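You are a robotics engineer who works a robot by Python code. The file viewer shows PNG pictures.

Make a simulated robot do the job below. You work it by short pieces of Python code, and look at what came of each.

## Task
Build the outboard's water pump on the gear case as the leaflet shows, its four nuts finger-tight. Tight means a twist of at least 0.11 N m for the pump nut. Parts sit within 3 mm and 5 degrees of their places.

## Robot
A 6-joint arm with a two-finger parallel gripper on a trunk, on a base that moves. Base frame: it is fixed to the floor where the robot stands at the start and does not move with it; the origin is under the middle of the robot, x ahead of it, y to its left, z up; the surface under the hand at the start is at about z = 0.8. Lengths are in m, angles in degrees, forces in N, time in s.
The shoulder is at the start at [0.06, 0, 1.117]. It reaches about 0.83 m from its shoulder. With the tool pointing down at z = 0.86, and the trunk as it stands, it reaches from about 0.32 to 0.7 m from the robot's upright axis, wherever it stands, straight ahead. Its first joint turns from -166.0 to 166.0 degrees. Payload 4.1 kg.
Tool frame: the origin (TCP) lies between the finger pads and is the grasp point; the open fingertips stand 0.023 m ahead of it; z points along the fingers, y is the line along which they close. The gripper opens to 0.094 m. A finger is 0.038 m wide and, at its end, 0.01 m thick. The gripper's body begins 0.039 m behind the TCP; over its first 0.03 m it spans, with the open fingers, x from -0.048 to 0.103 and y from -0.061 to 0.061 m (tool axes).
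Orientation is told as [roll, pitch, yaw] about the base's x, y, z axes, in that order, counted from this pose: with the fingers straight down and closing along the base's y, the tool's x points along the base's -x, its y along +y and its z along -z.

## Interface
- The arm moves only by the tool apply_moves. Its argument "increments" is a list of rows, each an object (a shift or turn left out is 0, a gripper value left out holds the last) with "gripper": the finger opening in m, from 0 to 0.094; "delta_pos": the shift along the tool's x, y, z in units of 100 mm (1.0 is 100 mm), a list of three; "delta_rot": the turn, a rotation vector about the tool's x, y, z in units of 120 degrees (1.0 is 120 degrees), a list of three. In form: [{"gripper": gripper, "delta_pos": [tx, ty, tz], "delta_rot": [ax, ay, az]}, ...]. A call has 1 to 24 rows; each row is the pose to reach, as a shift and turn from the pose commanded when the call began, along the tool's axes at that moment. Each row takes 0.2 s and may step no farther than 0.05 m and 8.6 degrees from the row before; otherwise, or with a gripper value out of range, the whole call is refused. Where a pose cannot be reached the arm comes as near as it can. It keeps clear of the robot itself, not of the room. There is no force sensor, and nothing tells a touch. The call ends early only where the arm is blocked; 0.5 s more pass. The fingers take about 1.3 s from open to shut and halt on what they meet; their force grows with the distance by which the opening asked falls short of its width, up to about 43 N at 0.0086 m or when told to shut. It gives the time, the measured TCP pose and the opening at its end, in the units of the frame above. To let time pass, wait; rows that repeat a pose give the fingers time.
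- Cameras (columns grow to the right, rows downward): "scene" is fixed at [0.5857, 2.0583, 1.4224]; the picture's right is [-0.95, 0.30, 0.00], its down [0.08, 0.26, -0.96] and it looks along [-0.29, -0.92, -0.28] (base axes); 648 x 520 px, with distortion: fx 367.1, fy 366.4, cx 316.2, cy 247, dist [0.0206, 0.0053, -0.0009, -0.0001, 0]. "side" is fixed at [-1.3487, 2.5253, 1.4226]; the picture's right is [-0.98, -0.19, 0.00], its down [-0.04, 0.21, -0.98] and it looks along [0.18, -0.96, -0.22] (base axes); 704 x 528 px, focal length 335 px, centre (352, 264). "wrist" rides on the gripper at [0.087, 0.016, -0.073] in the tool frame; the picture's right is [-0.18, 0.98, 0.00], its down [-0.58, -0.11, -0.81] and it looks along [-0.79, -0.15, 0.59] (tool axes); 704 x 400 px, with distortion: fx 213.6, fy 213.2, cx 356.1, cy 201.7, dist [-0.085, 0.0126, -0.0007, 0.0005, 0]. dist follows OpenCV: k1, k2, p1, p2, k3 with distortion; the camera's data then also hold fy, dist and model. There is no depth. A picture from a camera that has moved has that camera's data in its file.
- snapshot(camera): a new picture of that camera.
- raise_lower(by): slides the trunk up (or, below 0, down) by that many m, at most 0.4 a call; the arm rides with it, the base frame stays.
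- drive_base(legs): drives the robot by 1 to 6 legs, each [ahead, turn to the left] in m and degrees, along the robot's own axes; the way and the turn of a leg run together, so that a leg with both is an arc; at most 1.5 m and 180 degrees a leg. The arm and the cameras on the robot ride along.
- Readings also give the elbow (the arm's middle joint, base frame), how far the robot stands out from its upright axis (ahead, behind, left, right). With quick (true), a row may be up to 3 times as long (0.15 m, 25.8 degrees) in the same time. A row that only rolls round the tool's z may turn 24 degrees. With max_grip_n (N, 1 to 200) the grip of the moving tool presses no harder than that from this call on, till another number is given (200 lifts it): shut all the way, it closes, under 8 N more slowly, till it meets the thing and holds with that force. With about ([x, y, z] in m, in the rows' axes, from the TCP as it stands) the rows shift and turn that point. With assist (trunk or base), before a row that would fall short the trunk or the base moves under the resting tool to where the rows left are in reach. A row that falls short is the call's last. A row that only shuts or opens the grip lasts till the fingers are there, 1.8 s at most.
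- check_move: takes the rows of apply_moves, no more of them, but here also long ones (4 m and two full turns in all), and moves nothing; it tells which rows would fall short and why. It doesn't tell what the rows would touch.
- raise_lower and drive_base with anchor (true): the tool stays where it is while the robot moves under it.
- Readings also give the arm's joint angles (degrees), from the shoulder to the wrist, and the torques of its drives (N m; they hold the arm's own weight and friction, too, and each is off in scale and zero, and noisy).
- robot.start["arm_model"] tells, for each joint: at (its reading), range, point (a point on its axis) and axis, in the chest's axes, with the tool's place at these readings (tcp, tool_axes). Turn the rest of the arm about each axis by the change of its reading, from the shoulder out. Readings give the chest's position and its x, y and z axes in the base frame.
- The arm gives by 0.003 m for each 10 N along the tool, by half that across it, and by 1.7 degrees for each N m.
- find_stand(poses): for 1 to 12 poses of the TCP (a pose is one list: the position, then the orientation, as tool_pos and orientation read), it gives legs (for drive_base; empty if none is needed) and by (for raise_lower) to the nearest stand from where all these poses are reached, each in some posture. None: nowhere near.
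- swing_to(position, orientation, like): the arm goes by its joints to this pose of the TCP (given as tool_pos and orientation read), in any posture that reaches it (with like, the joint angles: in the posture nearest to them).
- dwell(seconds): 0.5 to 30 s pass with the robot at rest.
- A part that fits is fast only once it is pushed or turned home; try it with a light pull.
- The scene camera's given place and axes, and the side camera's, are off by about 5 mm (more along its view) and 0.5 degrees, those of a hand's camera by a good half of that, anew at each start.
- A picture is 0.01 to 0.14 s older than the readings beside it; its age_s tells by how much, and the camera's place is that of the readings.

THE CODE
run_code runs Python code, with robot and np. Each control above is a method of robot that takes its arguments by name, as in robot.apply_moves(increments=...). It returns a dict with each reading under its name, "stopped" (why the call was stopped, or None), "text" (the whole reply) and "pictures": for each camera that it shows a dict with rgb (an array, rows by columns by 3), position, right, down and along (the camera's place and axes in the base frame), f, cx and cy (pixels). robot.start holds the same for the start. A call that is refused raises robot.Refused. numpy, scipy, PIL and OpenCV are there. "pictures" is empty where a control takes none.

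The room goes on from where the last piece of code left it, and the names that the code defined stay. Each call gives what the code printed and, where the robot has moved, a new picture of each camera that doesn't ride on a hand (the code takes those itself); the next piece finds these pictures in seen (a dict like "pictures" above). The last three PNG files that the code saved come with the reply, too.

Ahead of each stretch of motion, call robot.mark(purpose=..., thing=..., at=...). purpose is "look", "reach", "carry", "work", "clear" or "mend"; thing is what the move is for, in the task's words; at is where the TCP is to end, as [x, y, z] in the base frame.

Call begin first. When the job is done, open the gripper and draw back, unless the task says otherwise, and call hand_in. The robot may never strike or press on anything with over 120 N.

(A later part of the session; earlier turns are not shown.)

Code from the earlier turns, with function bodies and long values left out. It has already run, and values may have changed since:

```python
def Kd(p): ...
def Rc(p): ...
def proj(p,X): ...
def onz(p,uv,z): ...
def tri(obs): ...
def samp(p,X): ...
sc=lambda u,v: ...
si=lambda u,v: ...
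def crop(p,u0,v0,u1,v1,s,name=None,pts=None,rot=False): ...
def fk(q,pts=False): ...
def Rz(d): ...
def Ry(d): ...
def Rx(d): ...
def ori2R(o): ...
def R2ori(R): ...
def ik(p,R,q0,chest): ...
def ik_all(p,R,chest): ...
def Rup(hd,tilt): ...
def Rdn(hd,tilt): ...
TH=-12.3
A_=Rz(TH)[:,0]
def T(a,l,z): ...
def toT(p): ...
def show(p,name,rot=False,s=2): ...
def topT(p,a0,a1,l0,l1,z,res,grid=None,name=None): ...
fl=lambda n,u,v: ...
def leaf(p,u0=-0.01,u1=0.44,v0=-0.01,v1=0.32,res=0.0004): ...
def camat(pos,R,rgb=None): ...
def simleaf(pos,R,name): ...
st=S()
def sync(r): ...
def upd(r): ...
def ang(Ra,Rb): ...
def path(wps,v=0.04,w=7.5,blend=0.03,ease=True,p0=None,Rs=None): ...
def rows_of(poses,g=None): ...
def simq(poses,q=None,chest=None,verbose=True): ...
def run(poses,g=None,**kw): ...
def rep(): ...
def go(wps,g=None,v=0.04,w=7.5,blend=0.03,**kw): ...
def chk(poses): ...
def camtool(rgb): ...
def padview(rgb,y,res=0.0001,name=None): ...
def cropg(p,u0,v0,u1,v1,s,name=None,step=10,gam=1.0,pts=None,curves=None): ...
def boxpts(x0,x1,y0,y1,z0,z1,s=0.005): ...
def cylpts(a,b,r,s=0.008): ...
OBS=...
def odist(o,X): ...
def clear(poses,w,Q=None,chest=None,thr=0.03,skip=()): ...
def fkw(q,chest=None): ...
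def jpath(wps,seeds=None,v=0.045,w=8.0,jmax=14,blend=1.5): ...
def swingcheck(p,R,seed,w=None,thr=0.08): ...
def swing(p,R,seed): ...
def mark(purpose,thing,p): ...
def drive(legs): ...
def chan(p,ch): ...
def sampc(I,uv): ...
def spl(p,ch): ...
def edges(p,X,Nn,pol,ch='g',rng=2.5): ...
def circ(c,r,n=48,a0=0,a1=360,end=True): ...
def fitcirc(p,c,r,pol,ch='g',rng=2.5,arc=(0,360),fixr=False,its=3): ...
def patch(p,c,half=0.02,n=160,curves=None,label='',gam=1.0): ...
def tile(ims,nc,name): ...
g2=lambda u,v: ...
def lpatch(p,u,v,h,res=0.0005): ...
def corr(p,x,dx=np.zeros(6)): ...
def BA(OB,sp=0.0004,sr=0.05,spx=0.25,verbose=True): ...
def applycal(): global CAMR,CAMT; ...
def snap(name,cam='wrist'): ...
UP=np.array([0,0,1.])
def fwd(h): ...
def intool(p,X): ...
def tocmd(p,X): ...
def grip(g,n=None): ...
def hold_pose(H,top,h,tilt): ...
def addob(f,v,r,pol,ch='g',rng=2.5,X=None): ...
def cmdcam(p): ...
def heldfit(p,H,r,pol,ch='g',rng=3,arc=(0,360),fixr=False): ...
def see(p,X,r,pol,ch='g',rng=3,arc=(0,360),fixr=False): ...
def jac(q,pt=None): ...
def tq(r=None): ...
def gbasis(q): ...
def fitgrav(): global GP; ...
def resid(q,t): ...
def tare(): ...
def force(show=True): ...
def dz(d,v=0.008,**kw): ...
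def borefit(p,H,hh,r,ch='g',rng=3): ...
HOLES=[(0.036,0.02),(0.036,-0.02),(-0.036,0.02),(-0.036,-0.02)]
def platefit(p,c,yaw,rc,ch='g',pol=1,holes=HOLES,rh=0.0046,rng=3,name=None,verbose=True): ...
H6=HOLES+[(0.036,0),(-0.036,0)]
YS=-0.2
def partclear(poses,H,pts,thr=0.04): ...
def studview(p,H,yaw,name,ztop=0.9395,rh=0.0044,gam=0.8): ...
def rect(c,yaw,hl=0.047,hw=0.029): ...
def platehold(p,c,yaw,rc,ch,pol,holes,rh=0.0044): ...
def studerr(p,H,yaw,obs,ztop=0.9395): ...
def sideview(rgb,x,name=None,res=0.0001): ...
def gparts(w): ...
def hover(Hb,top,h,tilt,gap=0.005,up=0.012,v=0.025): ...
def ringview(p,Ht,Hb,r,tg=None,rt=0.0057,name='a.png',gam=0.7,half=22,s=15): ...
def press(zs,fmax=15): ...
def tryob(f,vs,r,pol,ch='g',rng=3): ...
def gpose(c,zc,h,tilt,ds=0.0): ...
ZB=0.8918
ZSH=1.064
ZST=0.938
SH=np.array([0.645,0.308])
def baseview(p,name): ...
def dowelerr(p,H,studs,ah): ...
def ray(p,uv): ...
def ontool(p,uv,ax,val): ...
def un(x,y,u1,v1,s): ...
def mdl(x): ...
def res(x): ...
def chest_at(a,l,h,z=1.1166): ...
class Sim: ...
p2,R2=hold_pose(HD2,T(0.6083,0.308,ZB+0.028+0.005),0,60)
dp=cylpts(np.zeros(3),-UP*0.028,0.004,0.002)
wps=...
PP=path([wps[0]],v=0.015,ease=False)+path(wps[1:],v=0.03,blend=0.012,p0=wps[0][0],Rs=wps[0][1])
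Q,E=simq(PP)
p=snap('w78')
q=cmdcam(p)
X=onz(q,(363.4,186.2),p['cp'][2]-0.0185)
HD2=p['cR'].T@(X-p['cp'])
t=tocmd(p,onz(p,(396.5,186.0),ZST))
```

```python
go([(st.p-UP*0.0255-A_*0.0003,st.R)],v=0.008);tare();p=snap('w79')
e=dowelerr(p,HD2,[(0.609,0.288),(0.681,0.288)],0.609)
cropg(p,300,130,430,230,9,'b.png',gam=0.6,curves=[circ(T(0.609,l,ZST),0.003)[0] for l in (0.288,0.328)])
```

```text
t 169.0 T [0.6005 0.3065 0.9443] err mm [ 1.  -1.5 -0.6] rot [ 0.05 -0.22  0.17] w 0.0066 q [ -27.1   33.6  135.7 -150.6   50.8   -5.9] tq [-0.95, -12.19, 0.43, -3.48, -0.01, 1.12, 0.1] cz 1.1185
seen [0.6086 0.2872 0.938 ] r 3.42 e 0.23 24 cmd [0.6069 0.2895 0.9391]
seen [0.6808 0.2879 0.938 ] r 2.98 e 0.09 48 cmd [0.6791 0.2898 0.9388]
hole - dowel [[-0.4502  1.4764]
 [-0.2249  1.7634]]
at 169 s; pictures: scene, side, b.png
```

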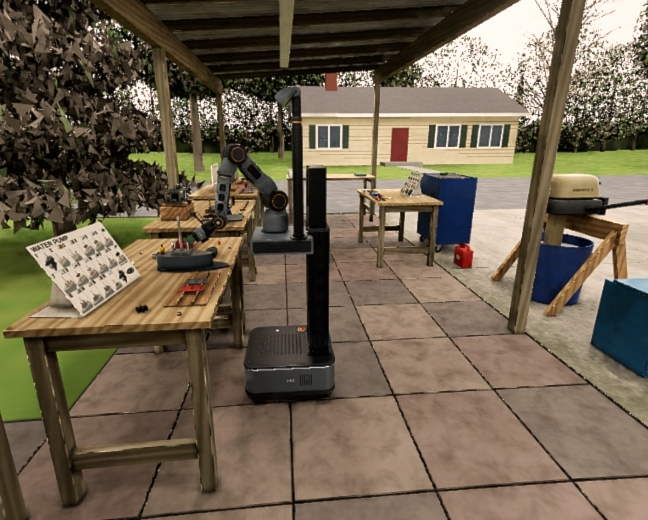

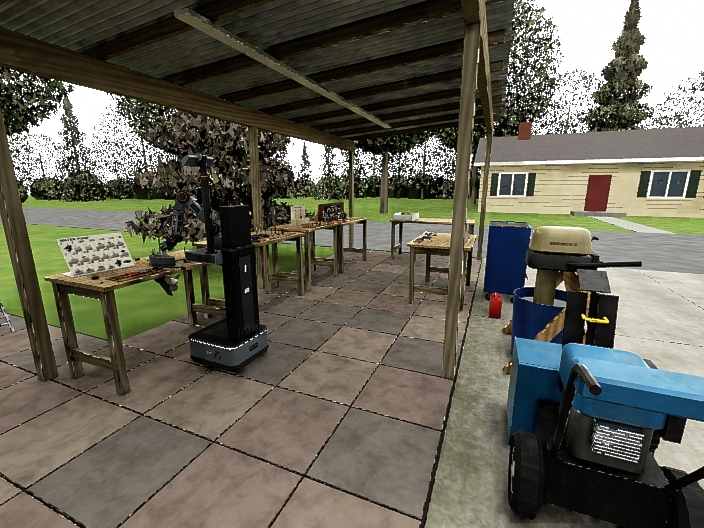

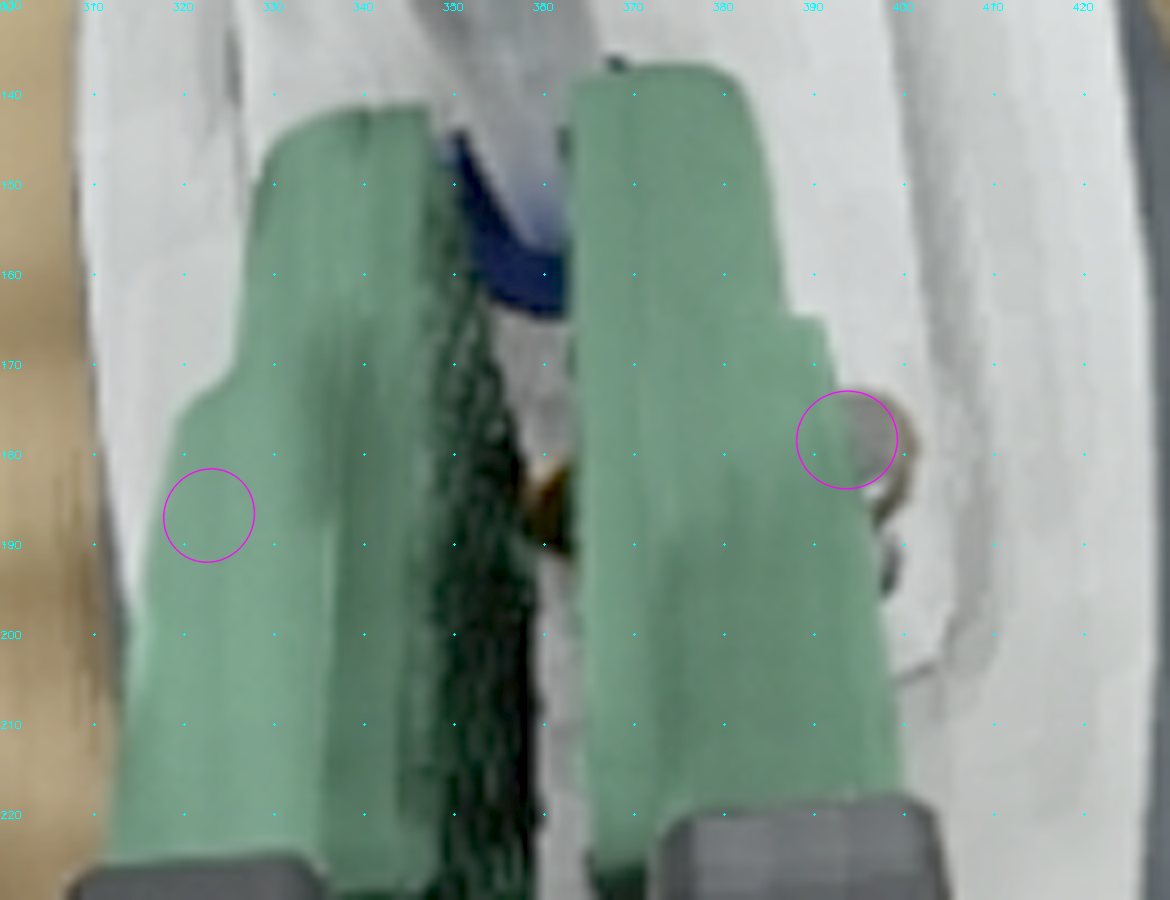

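```python
go([(st.p+T(-0.0003,0.0016,-0.002),st.R)]);force();p=snap('w80')
e=dowelerr(p,HD2,[(0.609,0.288),(0.681,0.288)],0.609)
if np.linalg.norm(e)<0.0009:
    st_=st.p+e*0.7
    run([(st_-UP*0.002,st.R),(st_-UP*0.0045,st.R),(st_-UP*0.007,st.R)]);F=force()
    if F[2]<3: run([(st.p-UP*0.002,st.R)]);F=force()
    p=snap('w81');e=dowelerr(p,HD2,[(0.609,0.288),(0.681,0.288)],0.609)
cropg(p,300,130,430,230,9,'b.png',gam=0.6)
```

```text
t 169.7 T [0.6007 0.3082 0.943 ] err mm [ 1.6 -1.4  0.1] rot [ 0.05 -0.22  0.17] w 0.0066 q [ -27.3   34.   135.5 -150.3   50.9   -5.9] tq [-0.21, -12.33, 0.31, -3.36, -0.06, 1.11, 0.11] cz 1.1185
   force on tool (a,l,z) [-1.2  0.4  0.8] res [ 0.74 -0.08  0.09 -0.05 -0.01  0.01]
seen [0.609  0.2878 0.938 ] r 3.31 e 0.3 34 cmd [0.6075 0.289  0.9386]
seen [0.6813 0.2881 0.938 ] r 3.08 e 0.11 36 cmd [0.6799 0.289  0.9384]
hole - dowel [[ 0.4504 -0.5983]
 [ 0.7813 -0.6322]]
t 170.5 T [0.6    0.3089 0.9359] err mm [ 0.4 -0.3  0. ] rot [ 0.13 -0.13  0.36] w 0.0066 q [ -27.4   35.6  135.  -150.7   51.9   -5.1] tq [-0.68, -12.54, 0.46, -3.68, -0.03, 1.15, 0.09] cz 1.1185
   force on tool (a,l,z) [-1.5 -0.1  0.6] res [ 0.27 -0.09 -0.37 -0.03  0.03 -0.01]
t 171.0 T [0.6002 0.3093 0.9336] err mm [ 0.6  0.1 -0.3] rot [ 0.03 -0.31  0.37] w 0.0066 q [ -27.4   36.1  134.9 -150.8   52.2   -5. ] tq [-0.72, -12.52, 0.37, -3.62, 0.03, 1.15, 0.11] cz 1.1185
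   force on tool (a,l,z) [-1.4  0.2  0.6] res [ 0.23 -0.02 -0.37  0.03  0.03  0.01]
seen [0.6093 0.2871 0.938 ] r 3.26 e 0.27 43 cmd [0.6085 0.2887 0.9381]
seen [0.6825 0.2874 0.938 ] r 3.15 e 0.11 47 cmd [0.6817 0.2887 0.9379]
hole - dowel [[ 1.0344 -0.4671]
 [ 2.2011 -0.4796]]
at 171 s; pictures: scene, side, b.png
```

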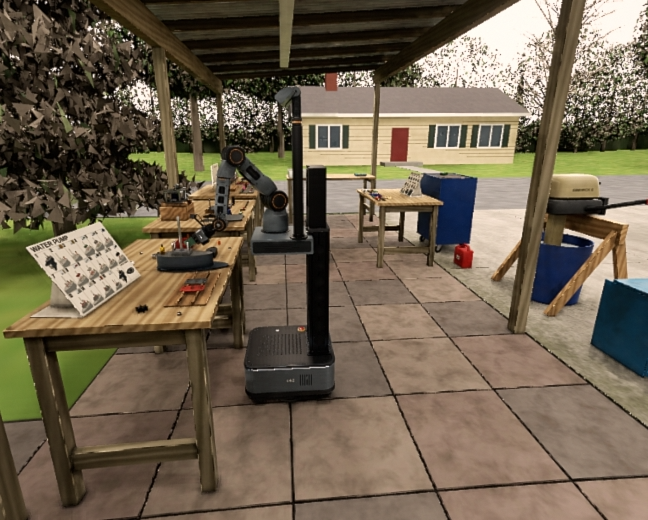

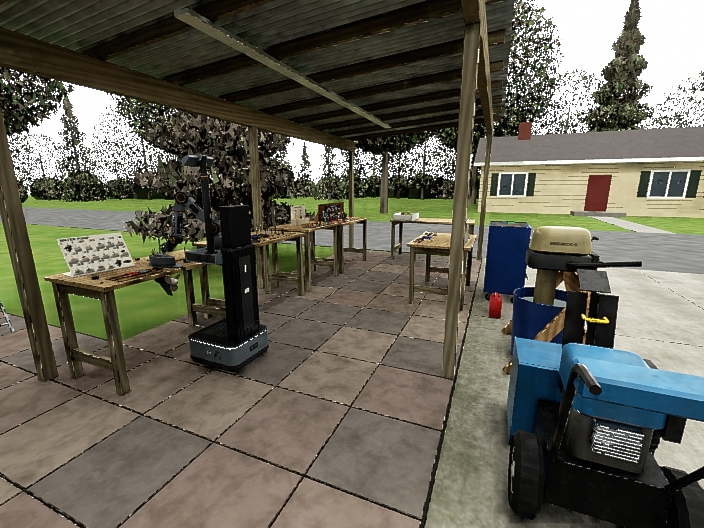

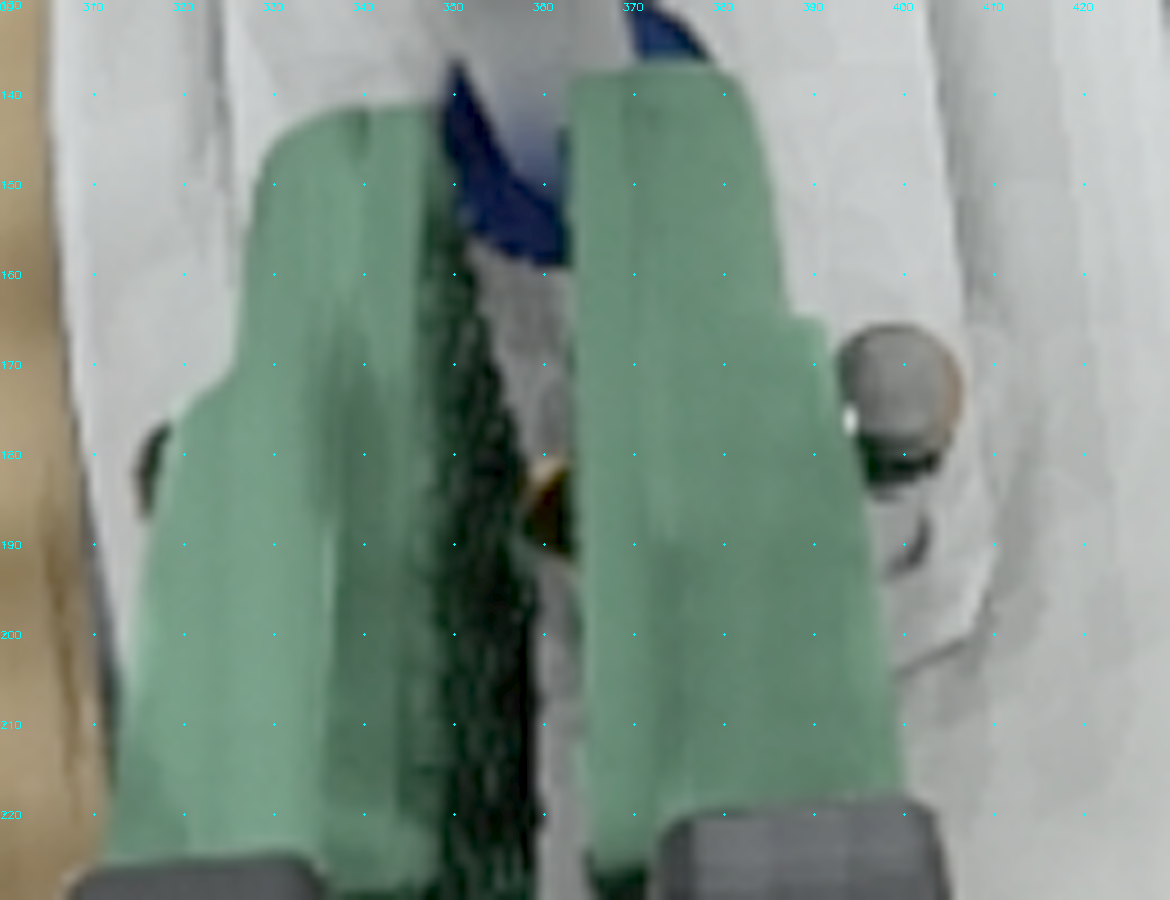

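```python
mark('clear','second brass dowel',st.p+UP*0.04)
pz=st.p+A_*0.0004
run([(pz,st.R)]*2,g=0.0102);force()
p=snap('w82');cropg(p,300,130,430,230,9,'a.png',gam=0.6,curves=[circ(T(0.609,0.308,0.905),0.004)[0]])
print(HOLES,H6)
```

```text
t 171.8 T [0.6001 0.3093 0.9336] err mm [ 0.1  0.2 -0.3] rot [-0.01 -0.3   0.29] w 0.0107 q [ -27.4   36.1  134.9 -150.8   52.2   -5. ] tq [-0.62, -12.67, 0.38, -3.39, 0.0, 1.02, 0.08] cz 1.1185
   force on tool (a,l,z) [-1.2  0.1  1.2] res [ 0.33 -0.17 -0.14 -0.   -0.1  -0.02]
[(0.036, 0.02), (0.036, -0.02), (-0.036, 0.02), (-0.036, -0.02)] [(0.036, 0.02), (0.036, -0.02), (-0.036, 0.02), (-0.036, -0.02), (0.036, 0), (-0.036, 0)]
at 172 s; pictures: scene, side, a.png
```

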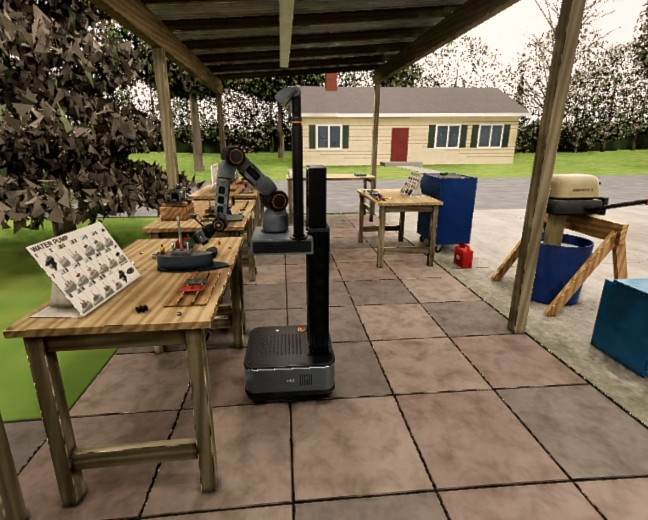

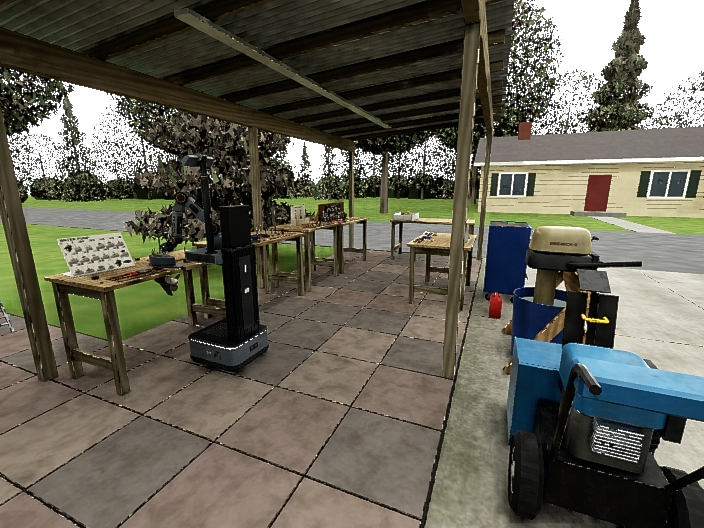

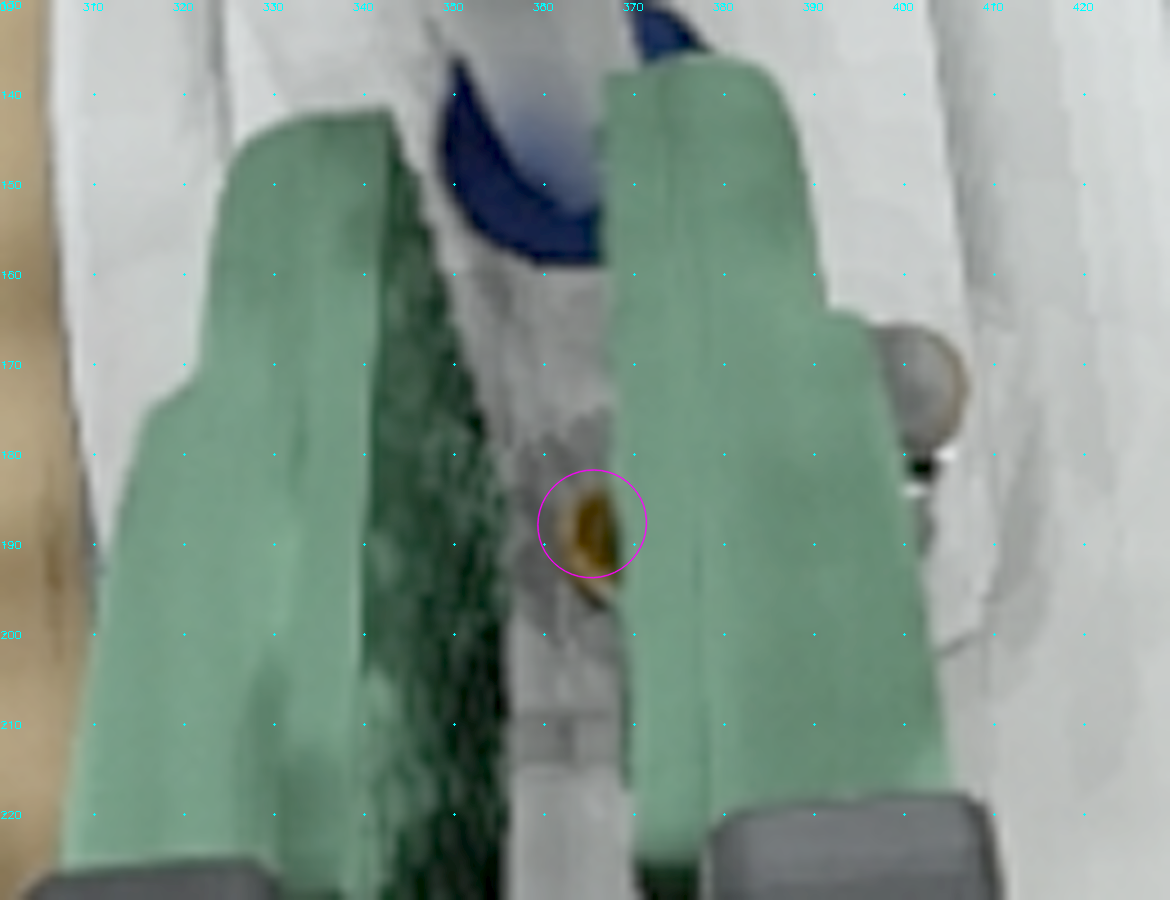

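```python
OBS.pop('d2');OBS['d2']=('c',0.609,0.308,0.004,0.906)
RG=(0.5246,0.6385)
pg,Rg=gpose(RG,0.8202-0.0055,0,60,0.008);print(toT(pg), toT(pg+Rg@np.array([-0.019,0,0.023])))
w1=(st.p+UP*0.04-A_*0.004,st.R)
P1=path([w1],v=0.016,ease=False)
P2=path([(st.p+UP*0.065+T(-0.02,0.02,0),st.R),(pg+UP*0.09+T(0.02,-0.1,0),Rg),(pg+UP*0.05,Rg),(pg+UP*0.018,Rg)],v=0.04,blend=0.02,p0=w1[0],Rs=w1[1])
PP=P1+P2;G=[0.0102]*(len(P1)+1)+[0.068]*(len(P2)-1);Q,E=simq(PP);clear(PP,G,Q,skip=('red',))
mark('reach','red gasket',pg)
run(PP,G);p=snap('w83');show(p,'a.png')
c,y,s=platefit(p,T(*RG,0.8202),0.2,0.0086,'r',1,holes=H6,rh=0.0044,name='b.png')
```

```text
[0.5062 0.6385 0.8427] [0.5166 0.6385 0.8147]
n 15 maxerr 0.0 maxstep [6. 5. 8. 8. 2. 4.] min [ -70.   24.   86. -149.   46.  -37.] max [-28.  64. 138. -90.  54.  -6.] end [-70.  64.  86. -91.  54. -36.]
clear: fing-NL -1.0@0, fing-NR 1.4@0, fing-shaft 12.4@0, fing-d2 13.8@0, fing-base 27.9@0
t 175.3 T [0.507  0.6376 0.8612] err mm [ 0.8 -0.9  0.5] rot [ 0.03 -0.31  0.07] w 0.0678 q [-70.   63.9  85.8 -91.1  54.2 -35.5] tq [-0.73, -18.74, 0.43, -5.17, -0.48, 0.79, 0.11] cz 1.1185
   (0, 0) [-0.97 -1.8 ] 8.76 0.12 48 
   (0.036, 0.02) [-0.82 -1.87] 4.19 0.27 48 
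   (0.036, -0.02) [-1.04 -1.79] 4.43 0.25 47 
   (-0.036, 0.02) [-0.87 -1.81] 4.36 0.26 47 
   (-0.036, -0.02) [-1.05 -1.69] 4.36 0.25 38 
   (0.036, 0) [-1.   -1.71] 4.37 0.14 48 
   (-0.036, 0) [-0.89 -1.87] 4.42 0.13 48 
plate 0.5237 0.6367 yaw 0.15 scale 0.9994 res [0.03 0.14 0.06 0.06 0.12 0.11 0.12] z if scale 1 0.8201
at 175 s; pictures: scene, side, a.png, b.png
```

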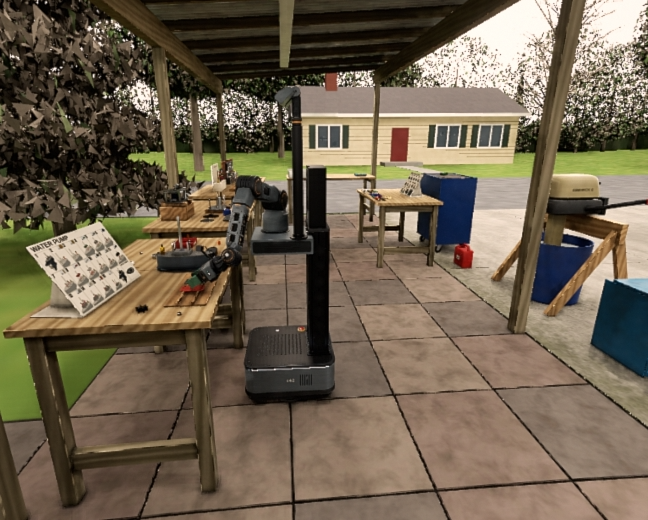

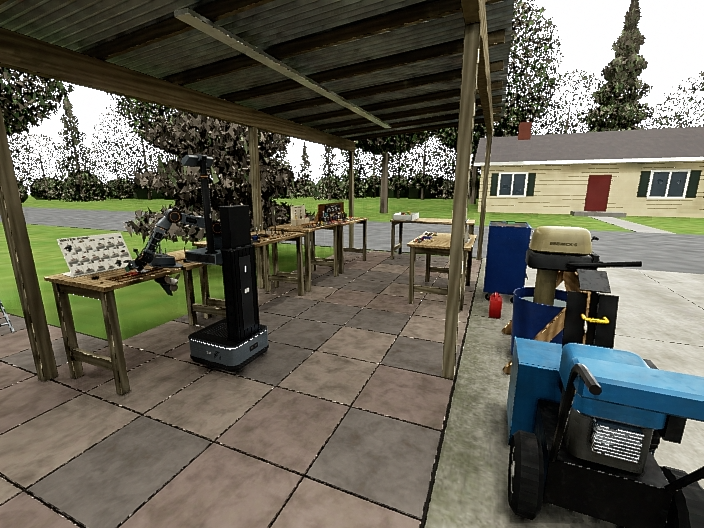

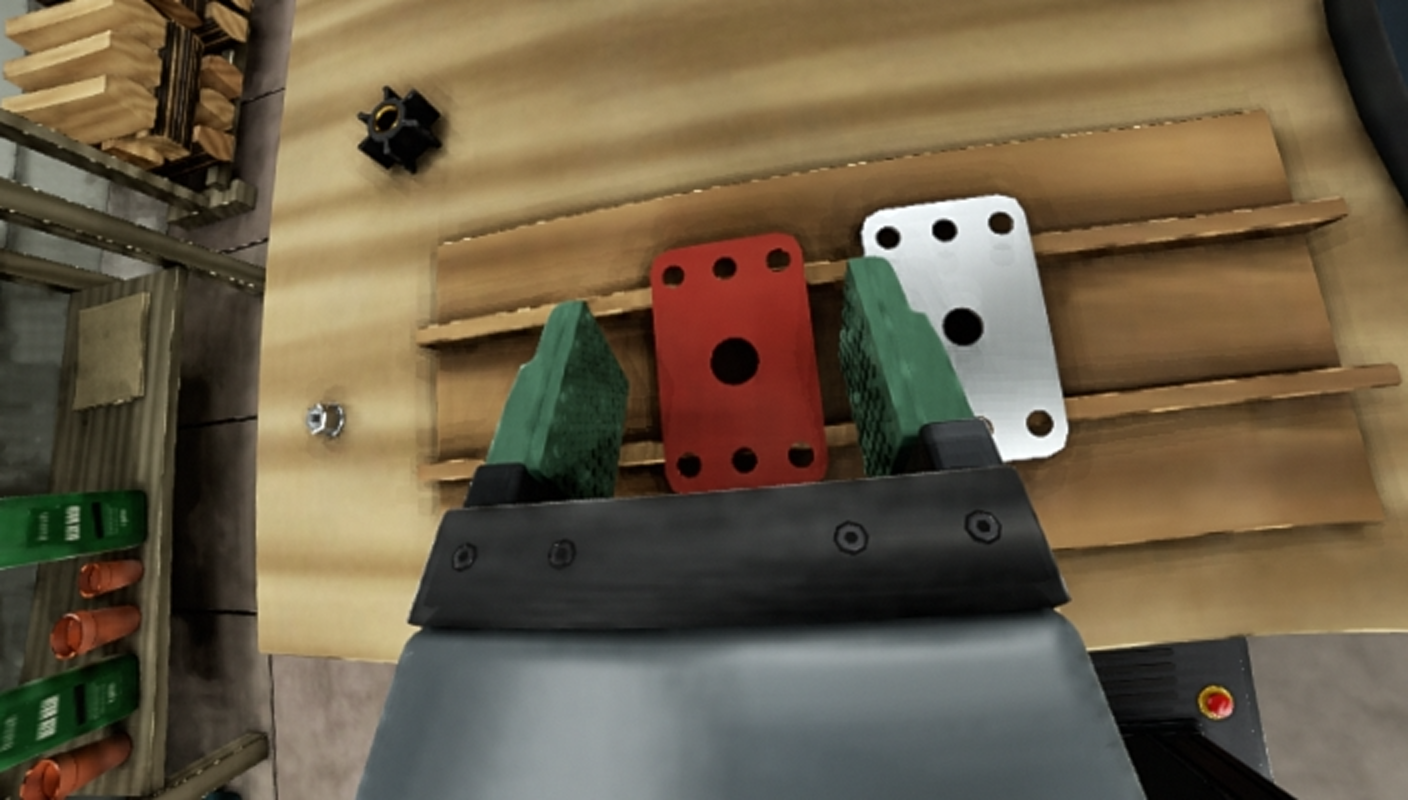

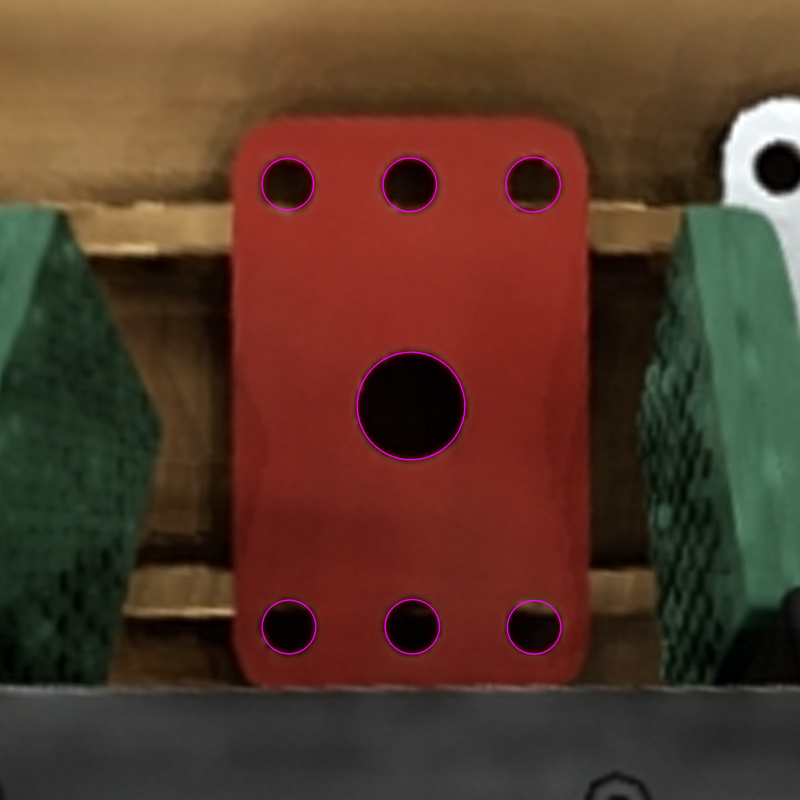

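```python
cc=toT(tocmd(p,c));print(cc)
pg,Rg=gpose((cc[0]-0.0003,cc[1]),0.8202-0.0055,0.1,60,0.008)
go([(pg,Rg)],v=0.012);grip(0.0,15)
p=snap('w84');HR,yh=platehold(p,c,y,0.0086,'r',1,H6)
PT=boxpts(-0.047,0.047,-0.029,0.029,-0.003,0,0.004);PT=np.array([T(*x) for x in PT])
p2,R2=hold_pose(HR,T(0.643,0.3085,ZSH+0.003+0.006),YS-yh,60)
wps=[(st.p+UP*0.04,st.R),(T(0.53,0.55,1.06),R2),(p2+UP*0.022+T(-0.01,0.08,0),R2),(p2+UP*0.02,R2),(p2,R2)]
PP=path(wps,v=0.04,blend=0.015);Q,E=simq(PP);clear(PP,0.058,Q,skip=('red',));partclear(PP[1:],HR,PT);print(Q.round()[::2])
```

```text
[0.5227 0.6387 0.8181]
t 176.0 T [0.5056 0.6381 0.8419] err mm [ 1.6 -0.5 -0.8] rot [ 0.03 -0.31  0.07] w 0.0678 q [-70.1  66.6  84.3 -92.   54.3 -34. ] tq [-0.71, -18.48, 0.4, -5.55, -0.29, 0.81, 0.09] cz 1.1185
t 177.4 T [0.5055 0.6386 0.8414] err mm [ 1.4  0.  -1.3] rot [-0.14 -0.17 -0.07] w 0.0575 q [-70.2  66.8  84.  -91.8  54.3 -34.2] tq [-0.7, -18.77, 0.35, -5.39, -0.35, 0.77, 0.07] cz 1.1185
plate 0.5257 0.6375 yaw 0.3 scale 1.0027 res [0.09 0.06 0.11 0.16 0.15 0.04 0.06] z if scale 1 0.8206
plate 0.5257 0.6375 yaw 0.3 scale 1.0005 res [0.11 0.02 0.13 0.17 0.17 0.02 0.07] z if scale 1 0.8206
H [-0.0102  0.      0.0274] yaw in hand 0.08716098454932
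n 15 maxerr 0.0 maxstep [ 6.  6.  6. 10.  4.  7.] min [ -70.    7.   86. -128.   27.  -52.] max [-26.  64. 132. -89.  54. -35.] end [ -26.    9.  132. -128.   28.  -35.]
clear: fing-shaft 25.6@14
part: {'shaft': (np.float64(6.0), 13)}
[[ -70.   64.   86.  -91.   54.  -35.]
 [ -68.   51.   96.  -91.   53.  -38.]
 [ -66.   39.  105.  -90.   52.  -43.]
 [ -62.   27.  112.  -89.   50.  -49.]
 [ -53.   19.  119.  -95.   44.  -50.]
 [ -43.   13.  123. -101.   37.  -51.]
 [ -32.    8.  128. -113.   29.  -47.]
 [ -26.    9.  132. -128.   28.  -35.]]
at 177 s; pictures: scene, side
```

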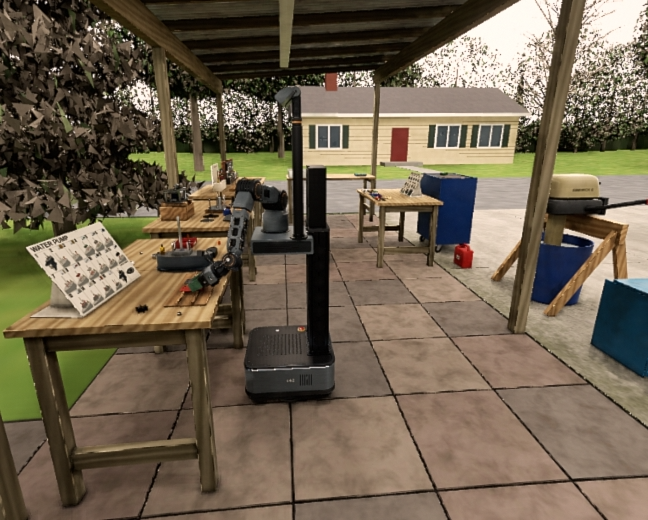

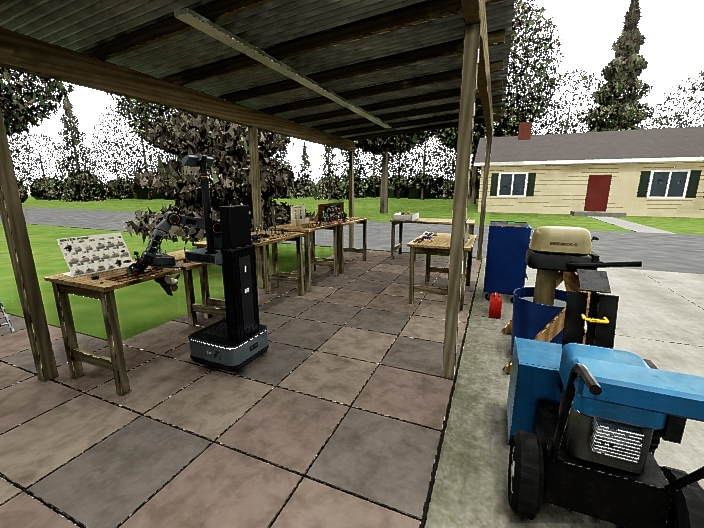

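```python
mark('carry','red gasket',hold_pose(HR,T(0.643,0.3085,ZB+0.007),0,60)[0])
run(PP);p=snap('w85');show(p,'a.png')
HRn,yh=platehold(p,p['mp']+p['mR']@HR,0,0.0086,'r',1,H6)
s=see(p,T(*SH,ZSH),0.0044,0,'g',3);print('shaft-hole',toT(s-(st.p+st.R@HRn))*1000)
cropg(cmdcam(p),330,140,400,200,14,'b.png',curves=[circ(s,0.0044)[0],circ(st.p+st.R@HRn,0.0086)[0]])
```

```text
t 180.9 T [0.625  0.3065 1.0958] err mm [ 0.6 -2.1  0.3] rot [ 0.17 -0.14  0.43] w 0.0575 q [ -25.4    8.6  132.  -129.    27.7  -34.6] tq [-0.91, -9.94, 0.36, -6.79, -0.13, 1.0, 0.04] cz 1.1185
plate 0.6447 0.3072 yaw 1.2 scale 1.0141 res [0.07 1.09 1.26 0.52 0.47] z if scale 1 1.0752
plate 0.6447 0.3073 yaw 1.67 scale 1.0019 res [1.09 0.68 0.91 0.29 0.08 0.64] z if scale 1 1.0754
H [-0.0084  0.0004  0.0256] yaw in hand 1.82588085485534
seen [0.645  0.3088 1.064 ] r 5.85 e 0.24 47 cmd [0.6426 0.3095 1.0643]
shaft-hole [  0.2728   1.4072 -11.1624]
at 181 s; pictures: scene, side, a.png, b.png
```

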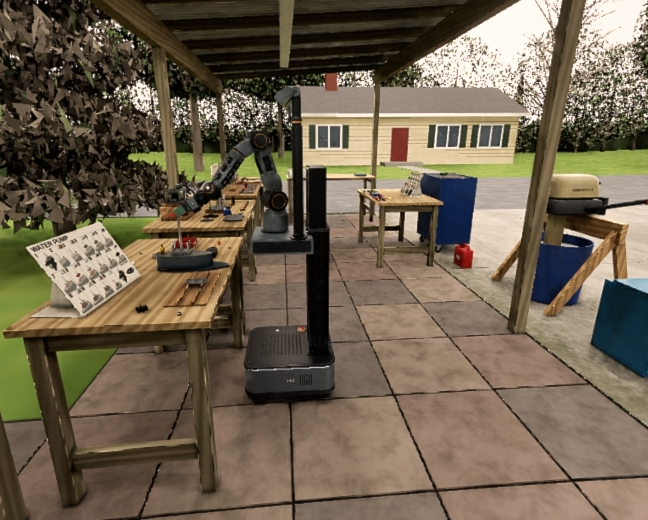

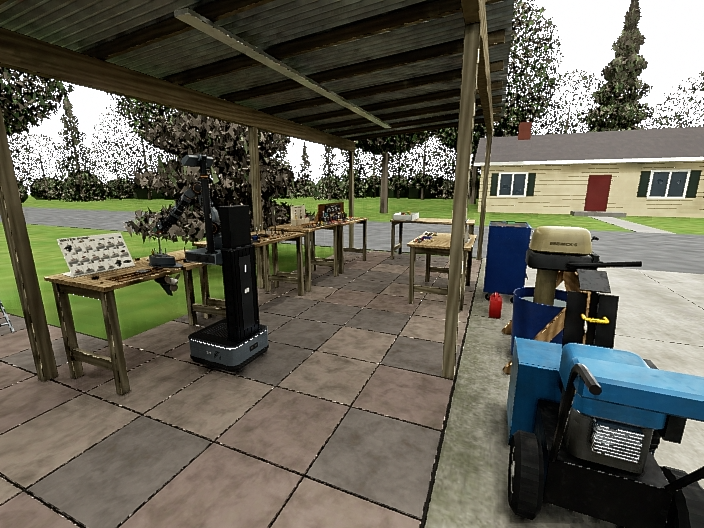

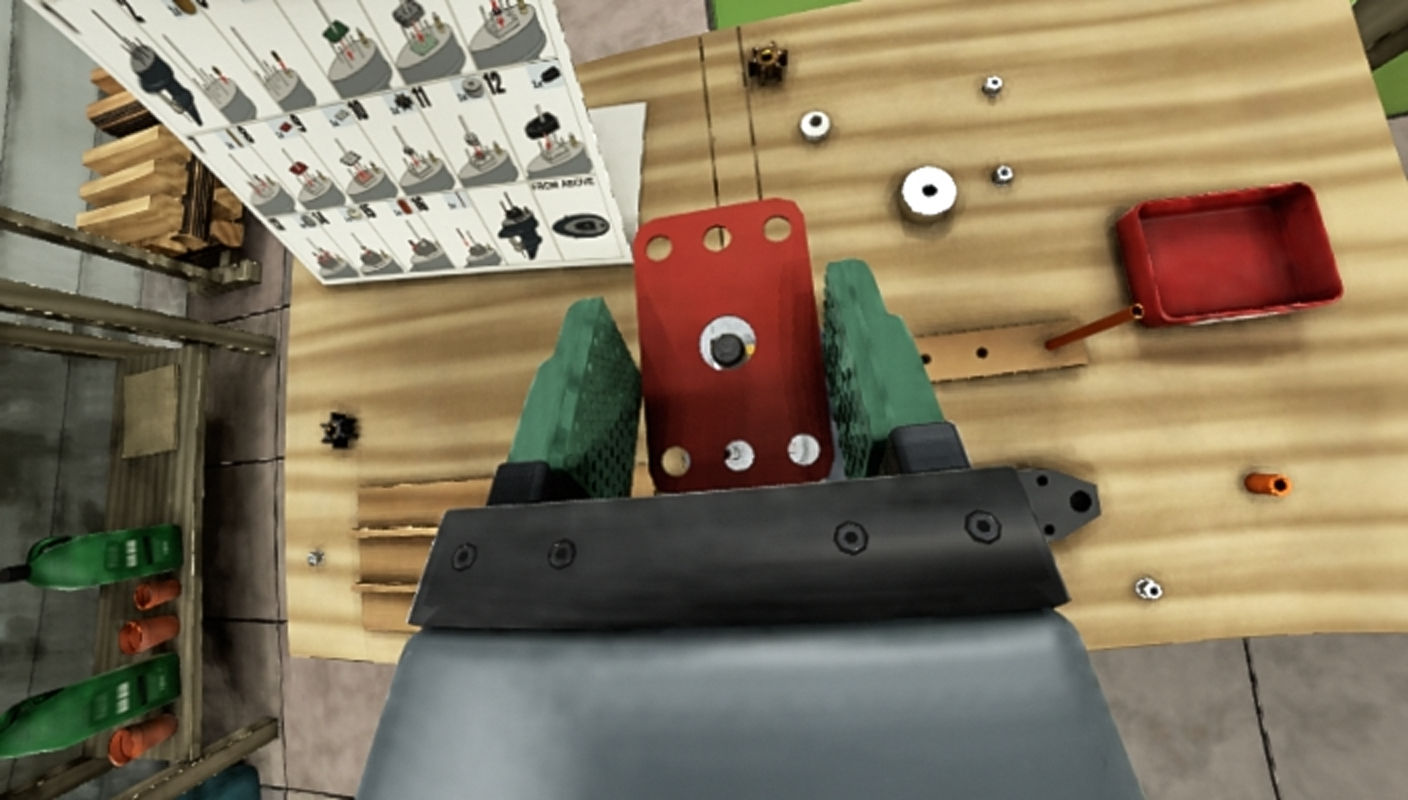

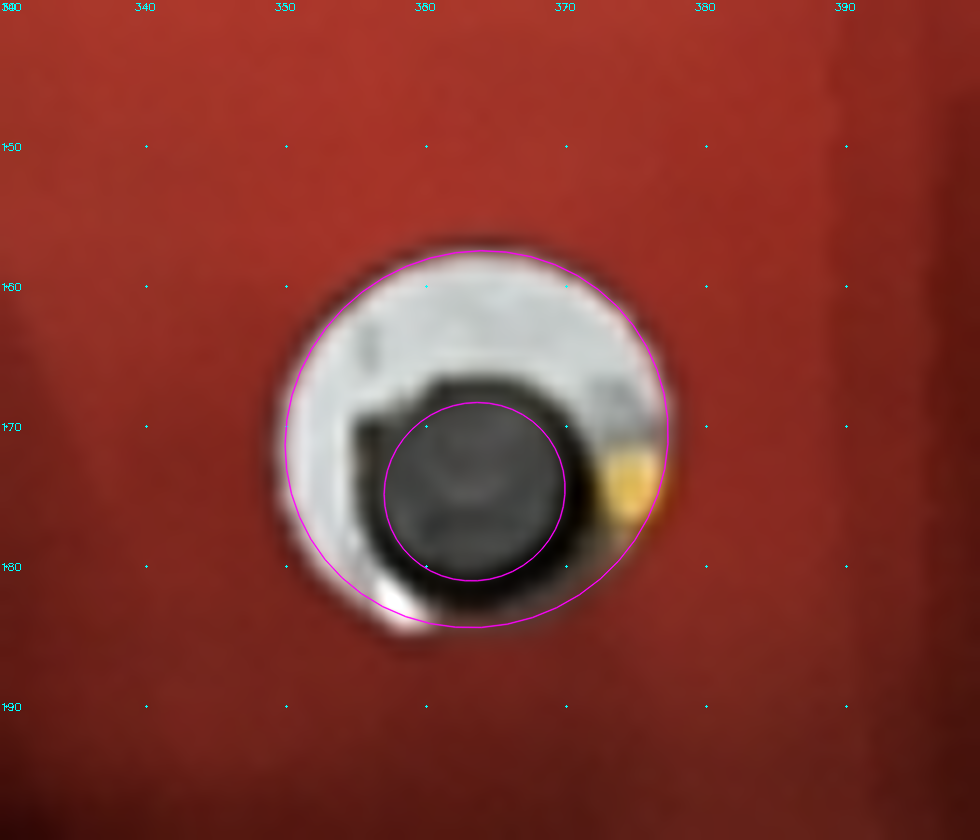

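```python
HRn,yh=platehold(p,p['mp']+p['mR']@HR,0,0.0086,'g',-1,H6)
q=cmdcam(p);hc=st.p+st.R@HR
cur=[circ(hc,0.0086)[0]]+[circ(hc+fwd(YS)*x+fwd(YS+90)*y,0.0044)[0] for x,y in H6]
cropg(q,305,90,425,250,7,'a.png',curves=cur,step=0)
print(toT(s-hc)*1000)
```

```text
plate 0.6449 0.3076 yaw -0.09 scale 0.9863 res [0.03 0.11 0.06 0.06 0.03 0.06 0.07] z if scale 1 1.0715
plate 0.6454 0.3078 yaw -0.09 scale 1.0 res [0.03 0.11 0.06 0.06 0.03 0.06 0.07] z if scale 1 1.0715
H [-0.0112 -0.0001  0.028 ] yaw in hand 0.061487876314136984
[-0.4054  1.0177 -8.7163]
at 181 s; pictures: a.png
```

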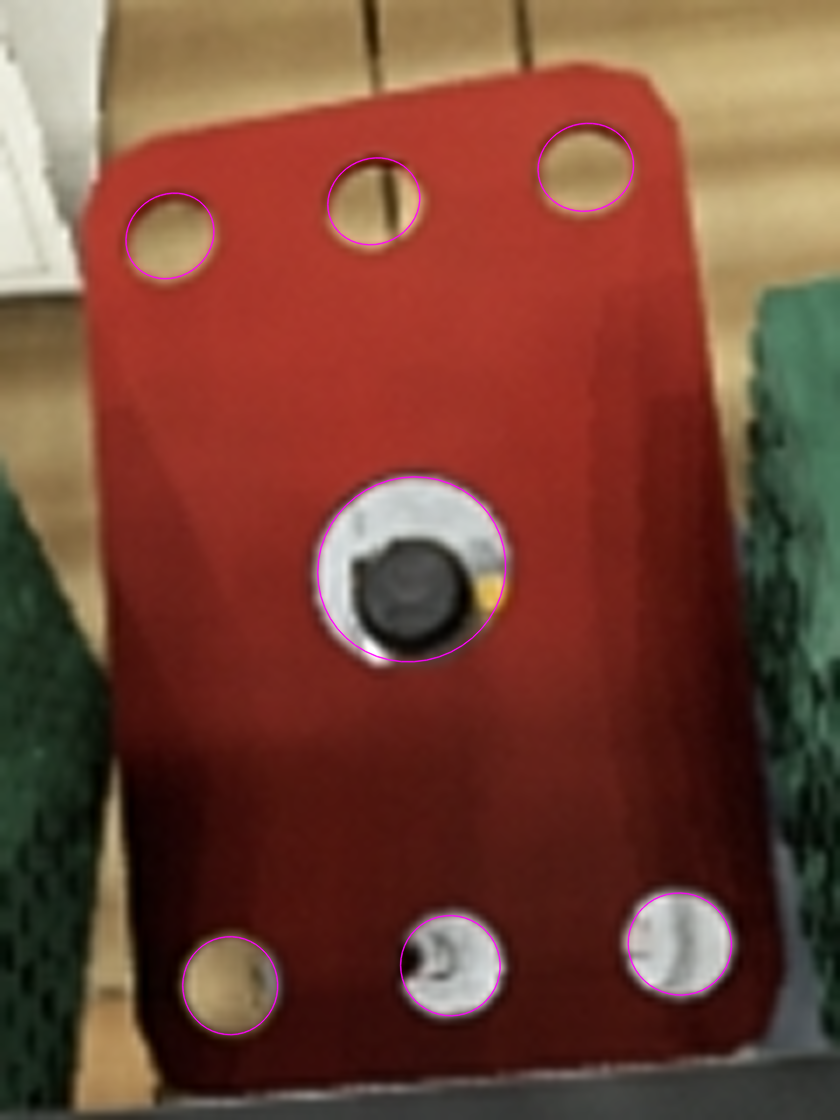

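```python
HR=np.array([-0.0107,0,0.0277])
p3,R3=hold_pose(HR,T(0.6428,0.3088,0.9445),YS-0.07,60)
pa=st.p+T(-0.0002,0.0006,-0.012)
PP=path([(pa,st.R)],v=0.008,ease=False)+path([(p3+UP*0.012,R3),(p3,R3)],v=0.022,blend=0.005,p0=pa,Rs=st.R)
Q,E=simq(PP);clear(PP,0.058,Q,skip=('red',))
run(PP);tare();p=snap('w86');show(p,'a.png');studview(p,HR,YS,'b.png',ztop=ZST)
```

```text
n 9 maxerr 0.0 maxstep [0. 4. 1. 4. 3. 5.] min [ -26.   10.  132. -149.   29.  -33.] max [ -26.   31.  133. -130.   45.  -10.] end [ -26.   31.  132. -149.   45.  -10.]
clear: fing-NR 14.1@8, fing-NL 15.0@8, cam-shaft 21.3@8, fing-shaft 22.7@2
t 183.1 T [0.6252 0.3077 0.9682] err mm [ 1.1 -1.2  0.6] rot [ 0.05 -0.22  0.14] w 0.0575 q [ -25.5   30.7  132.  -149.    44.8  -10. ] tq [-1.14, -12.09, 0.39, -4.29, 0.07, 1.15, 0.14] cz 1.1185
at 183 s; pictures: scene, side, a.png, b.png
```

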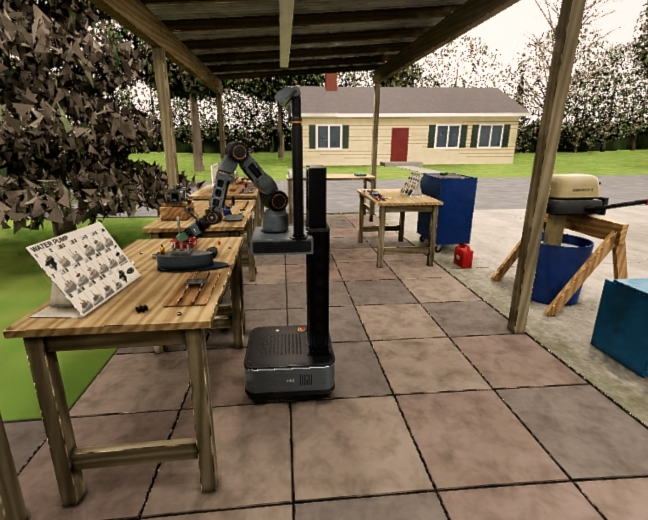

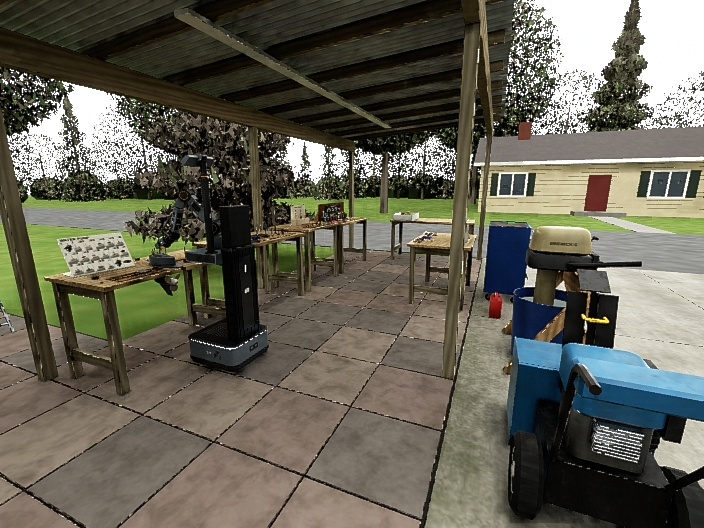

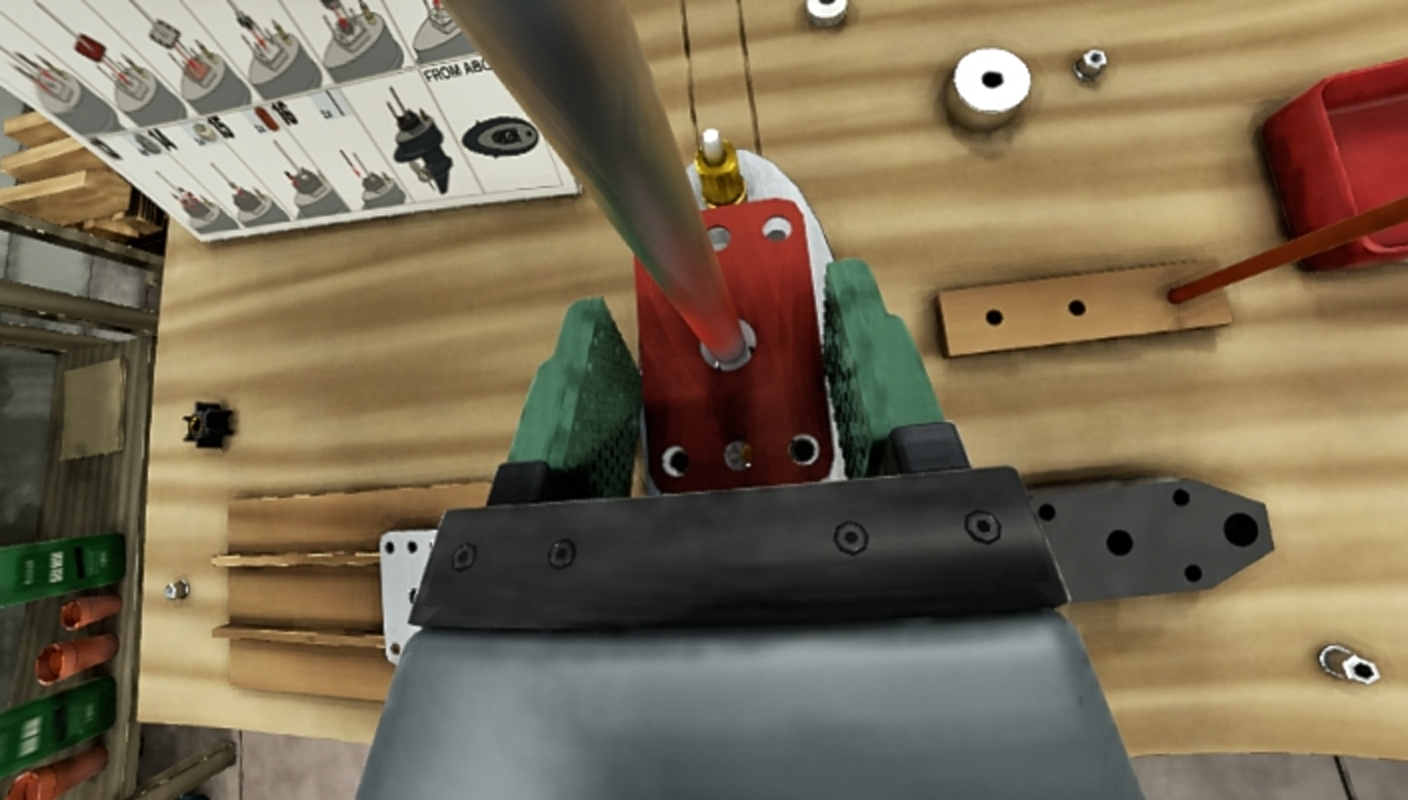

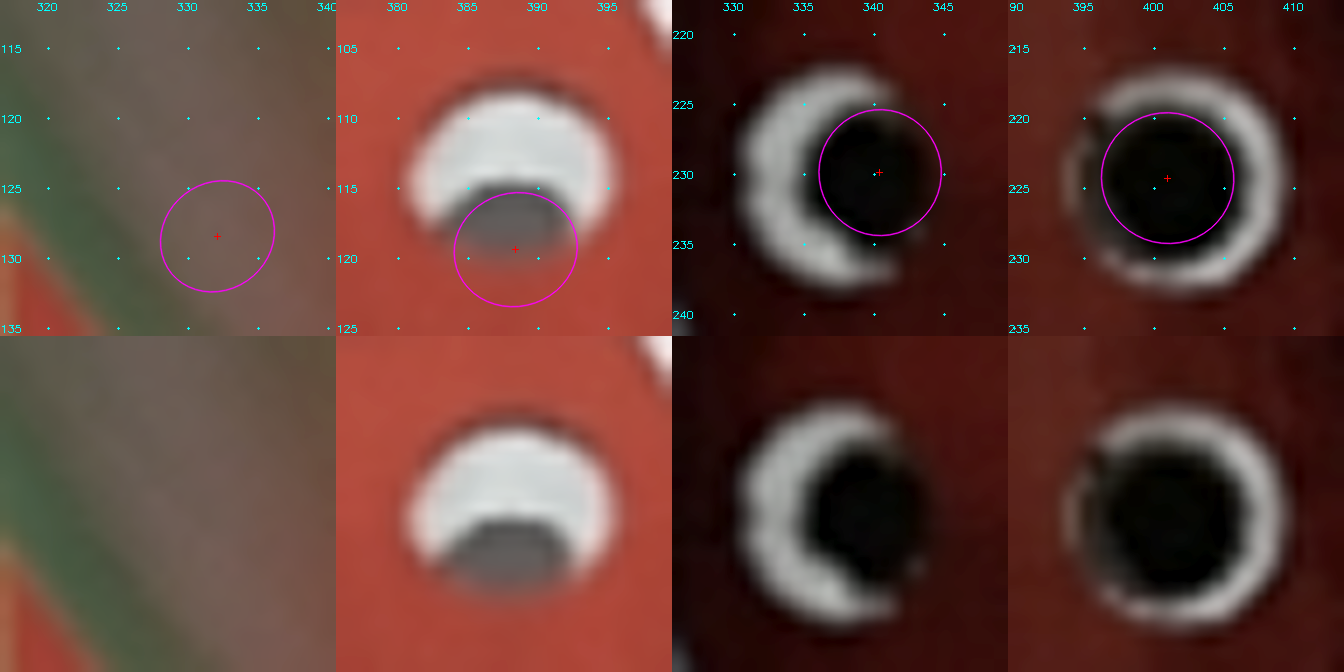

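```python
go([(st.p+T(0,0.0002,-0.011),st.R)],v=0.005);F=force()
if F[2]<2.5:
    go([(T(*toT(st.p)[:2],0.9305),st.R),(T(*toT(st.p)[:2],0.9212),st.R)],v=0.007);F=force()
p=snap('w87');show(p,'a.png')
```

```text
t 184.4 T [0.6246 0.3095 0.9575] err mm [0.5 0.4 0.9] rot [ 0.05 -0.22  0.14] w 0.0575 q [ -25.7   32.9  131.7 -149.7   46.6   -8.8] tq [-0.77, -12.25, 0.43, -3.36, 0.03, 0.81, 0.1] cz 1.1185
   force on tool (a,l,z) [-0. -0.  2.] res [ 0.37  0.09  0.69 -0.05 -0.35 -0.04]
t 186.0 T [0.6252 0.3086 0.9222] err mm [ 1.1 -0.5  1. ] rot [ 0.05 -0.22  0.14] w 0.0575 q [ -25.5   39.8  129.7 -151.9   50.8   -5.5] tq [-0.18, -13.04, 0.46, -3.72, -0.06, 1.17, 0.1] cz 1.1185
   force on tool (a,l,z) [-3.  -0.1  1.8] res [ 0.96  0.12 -0.3  -0.18  0.01 -0.04]
at 186 s; pictures: scene, side, a.png
```

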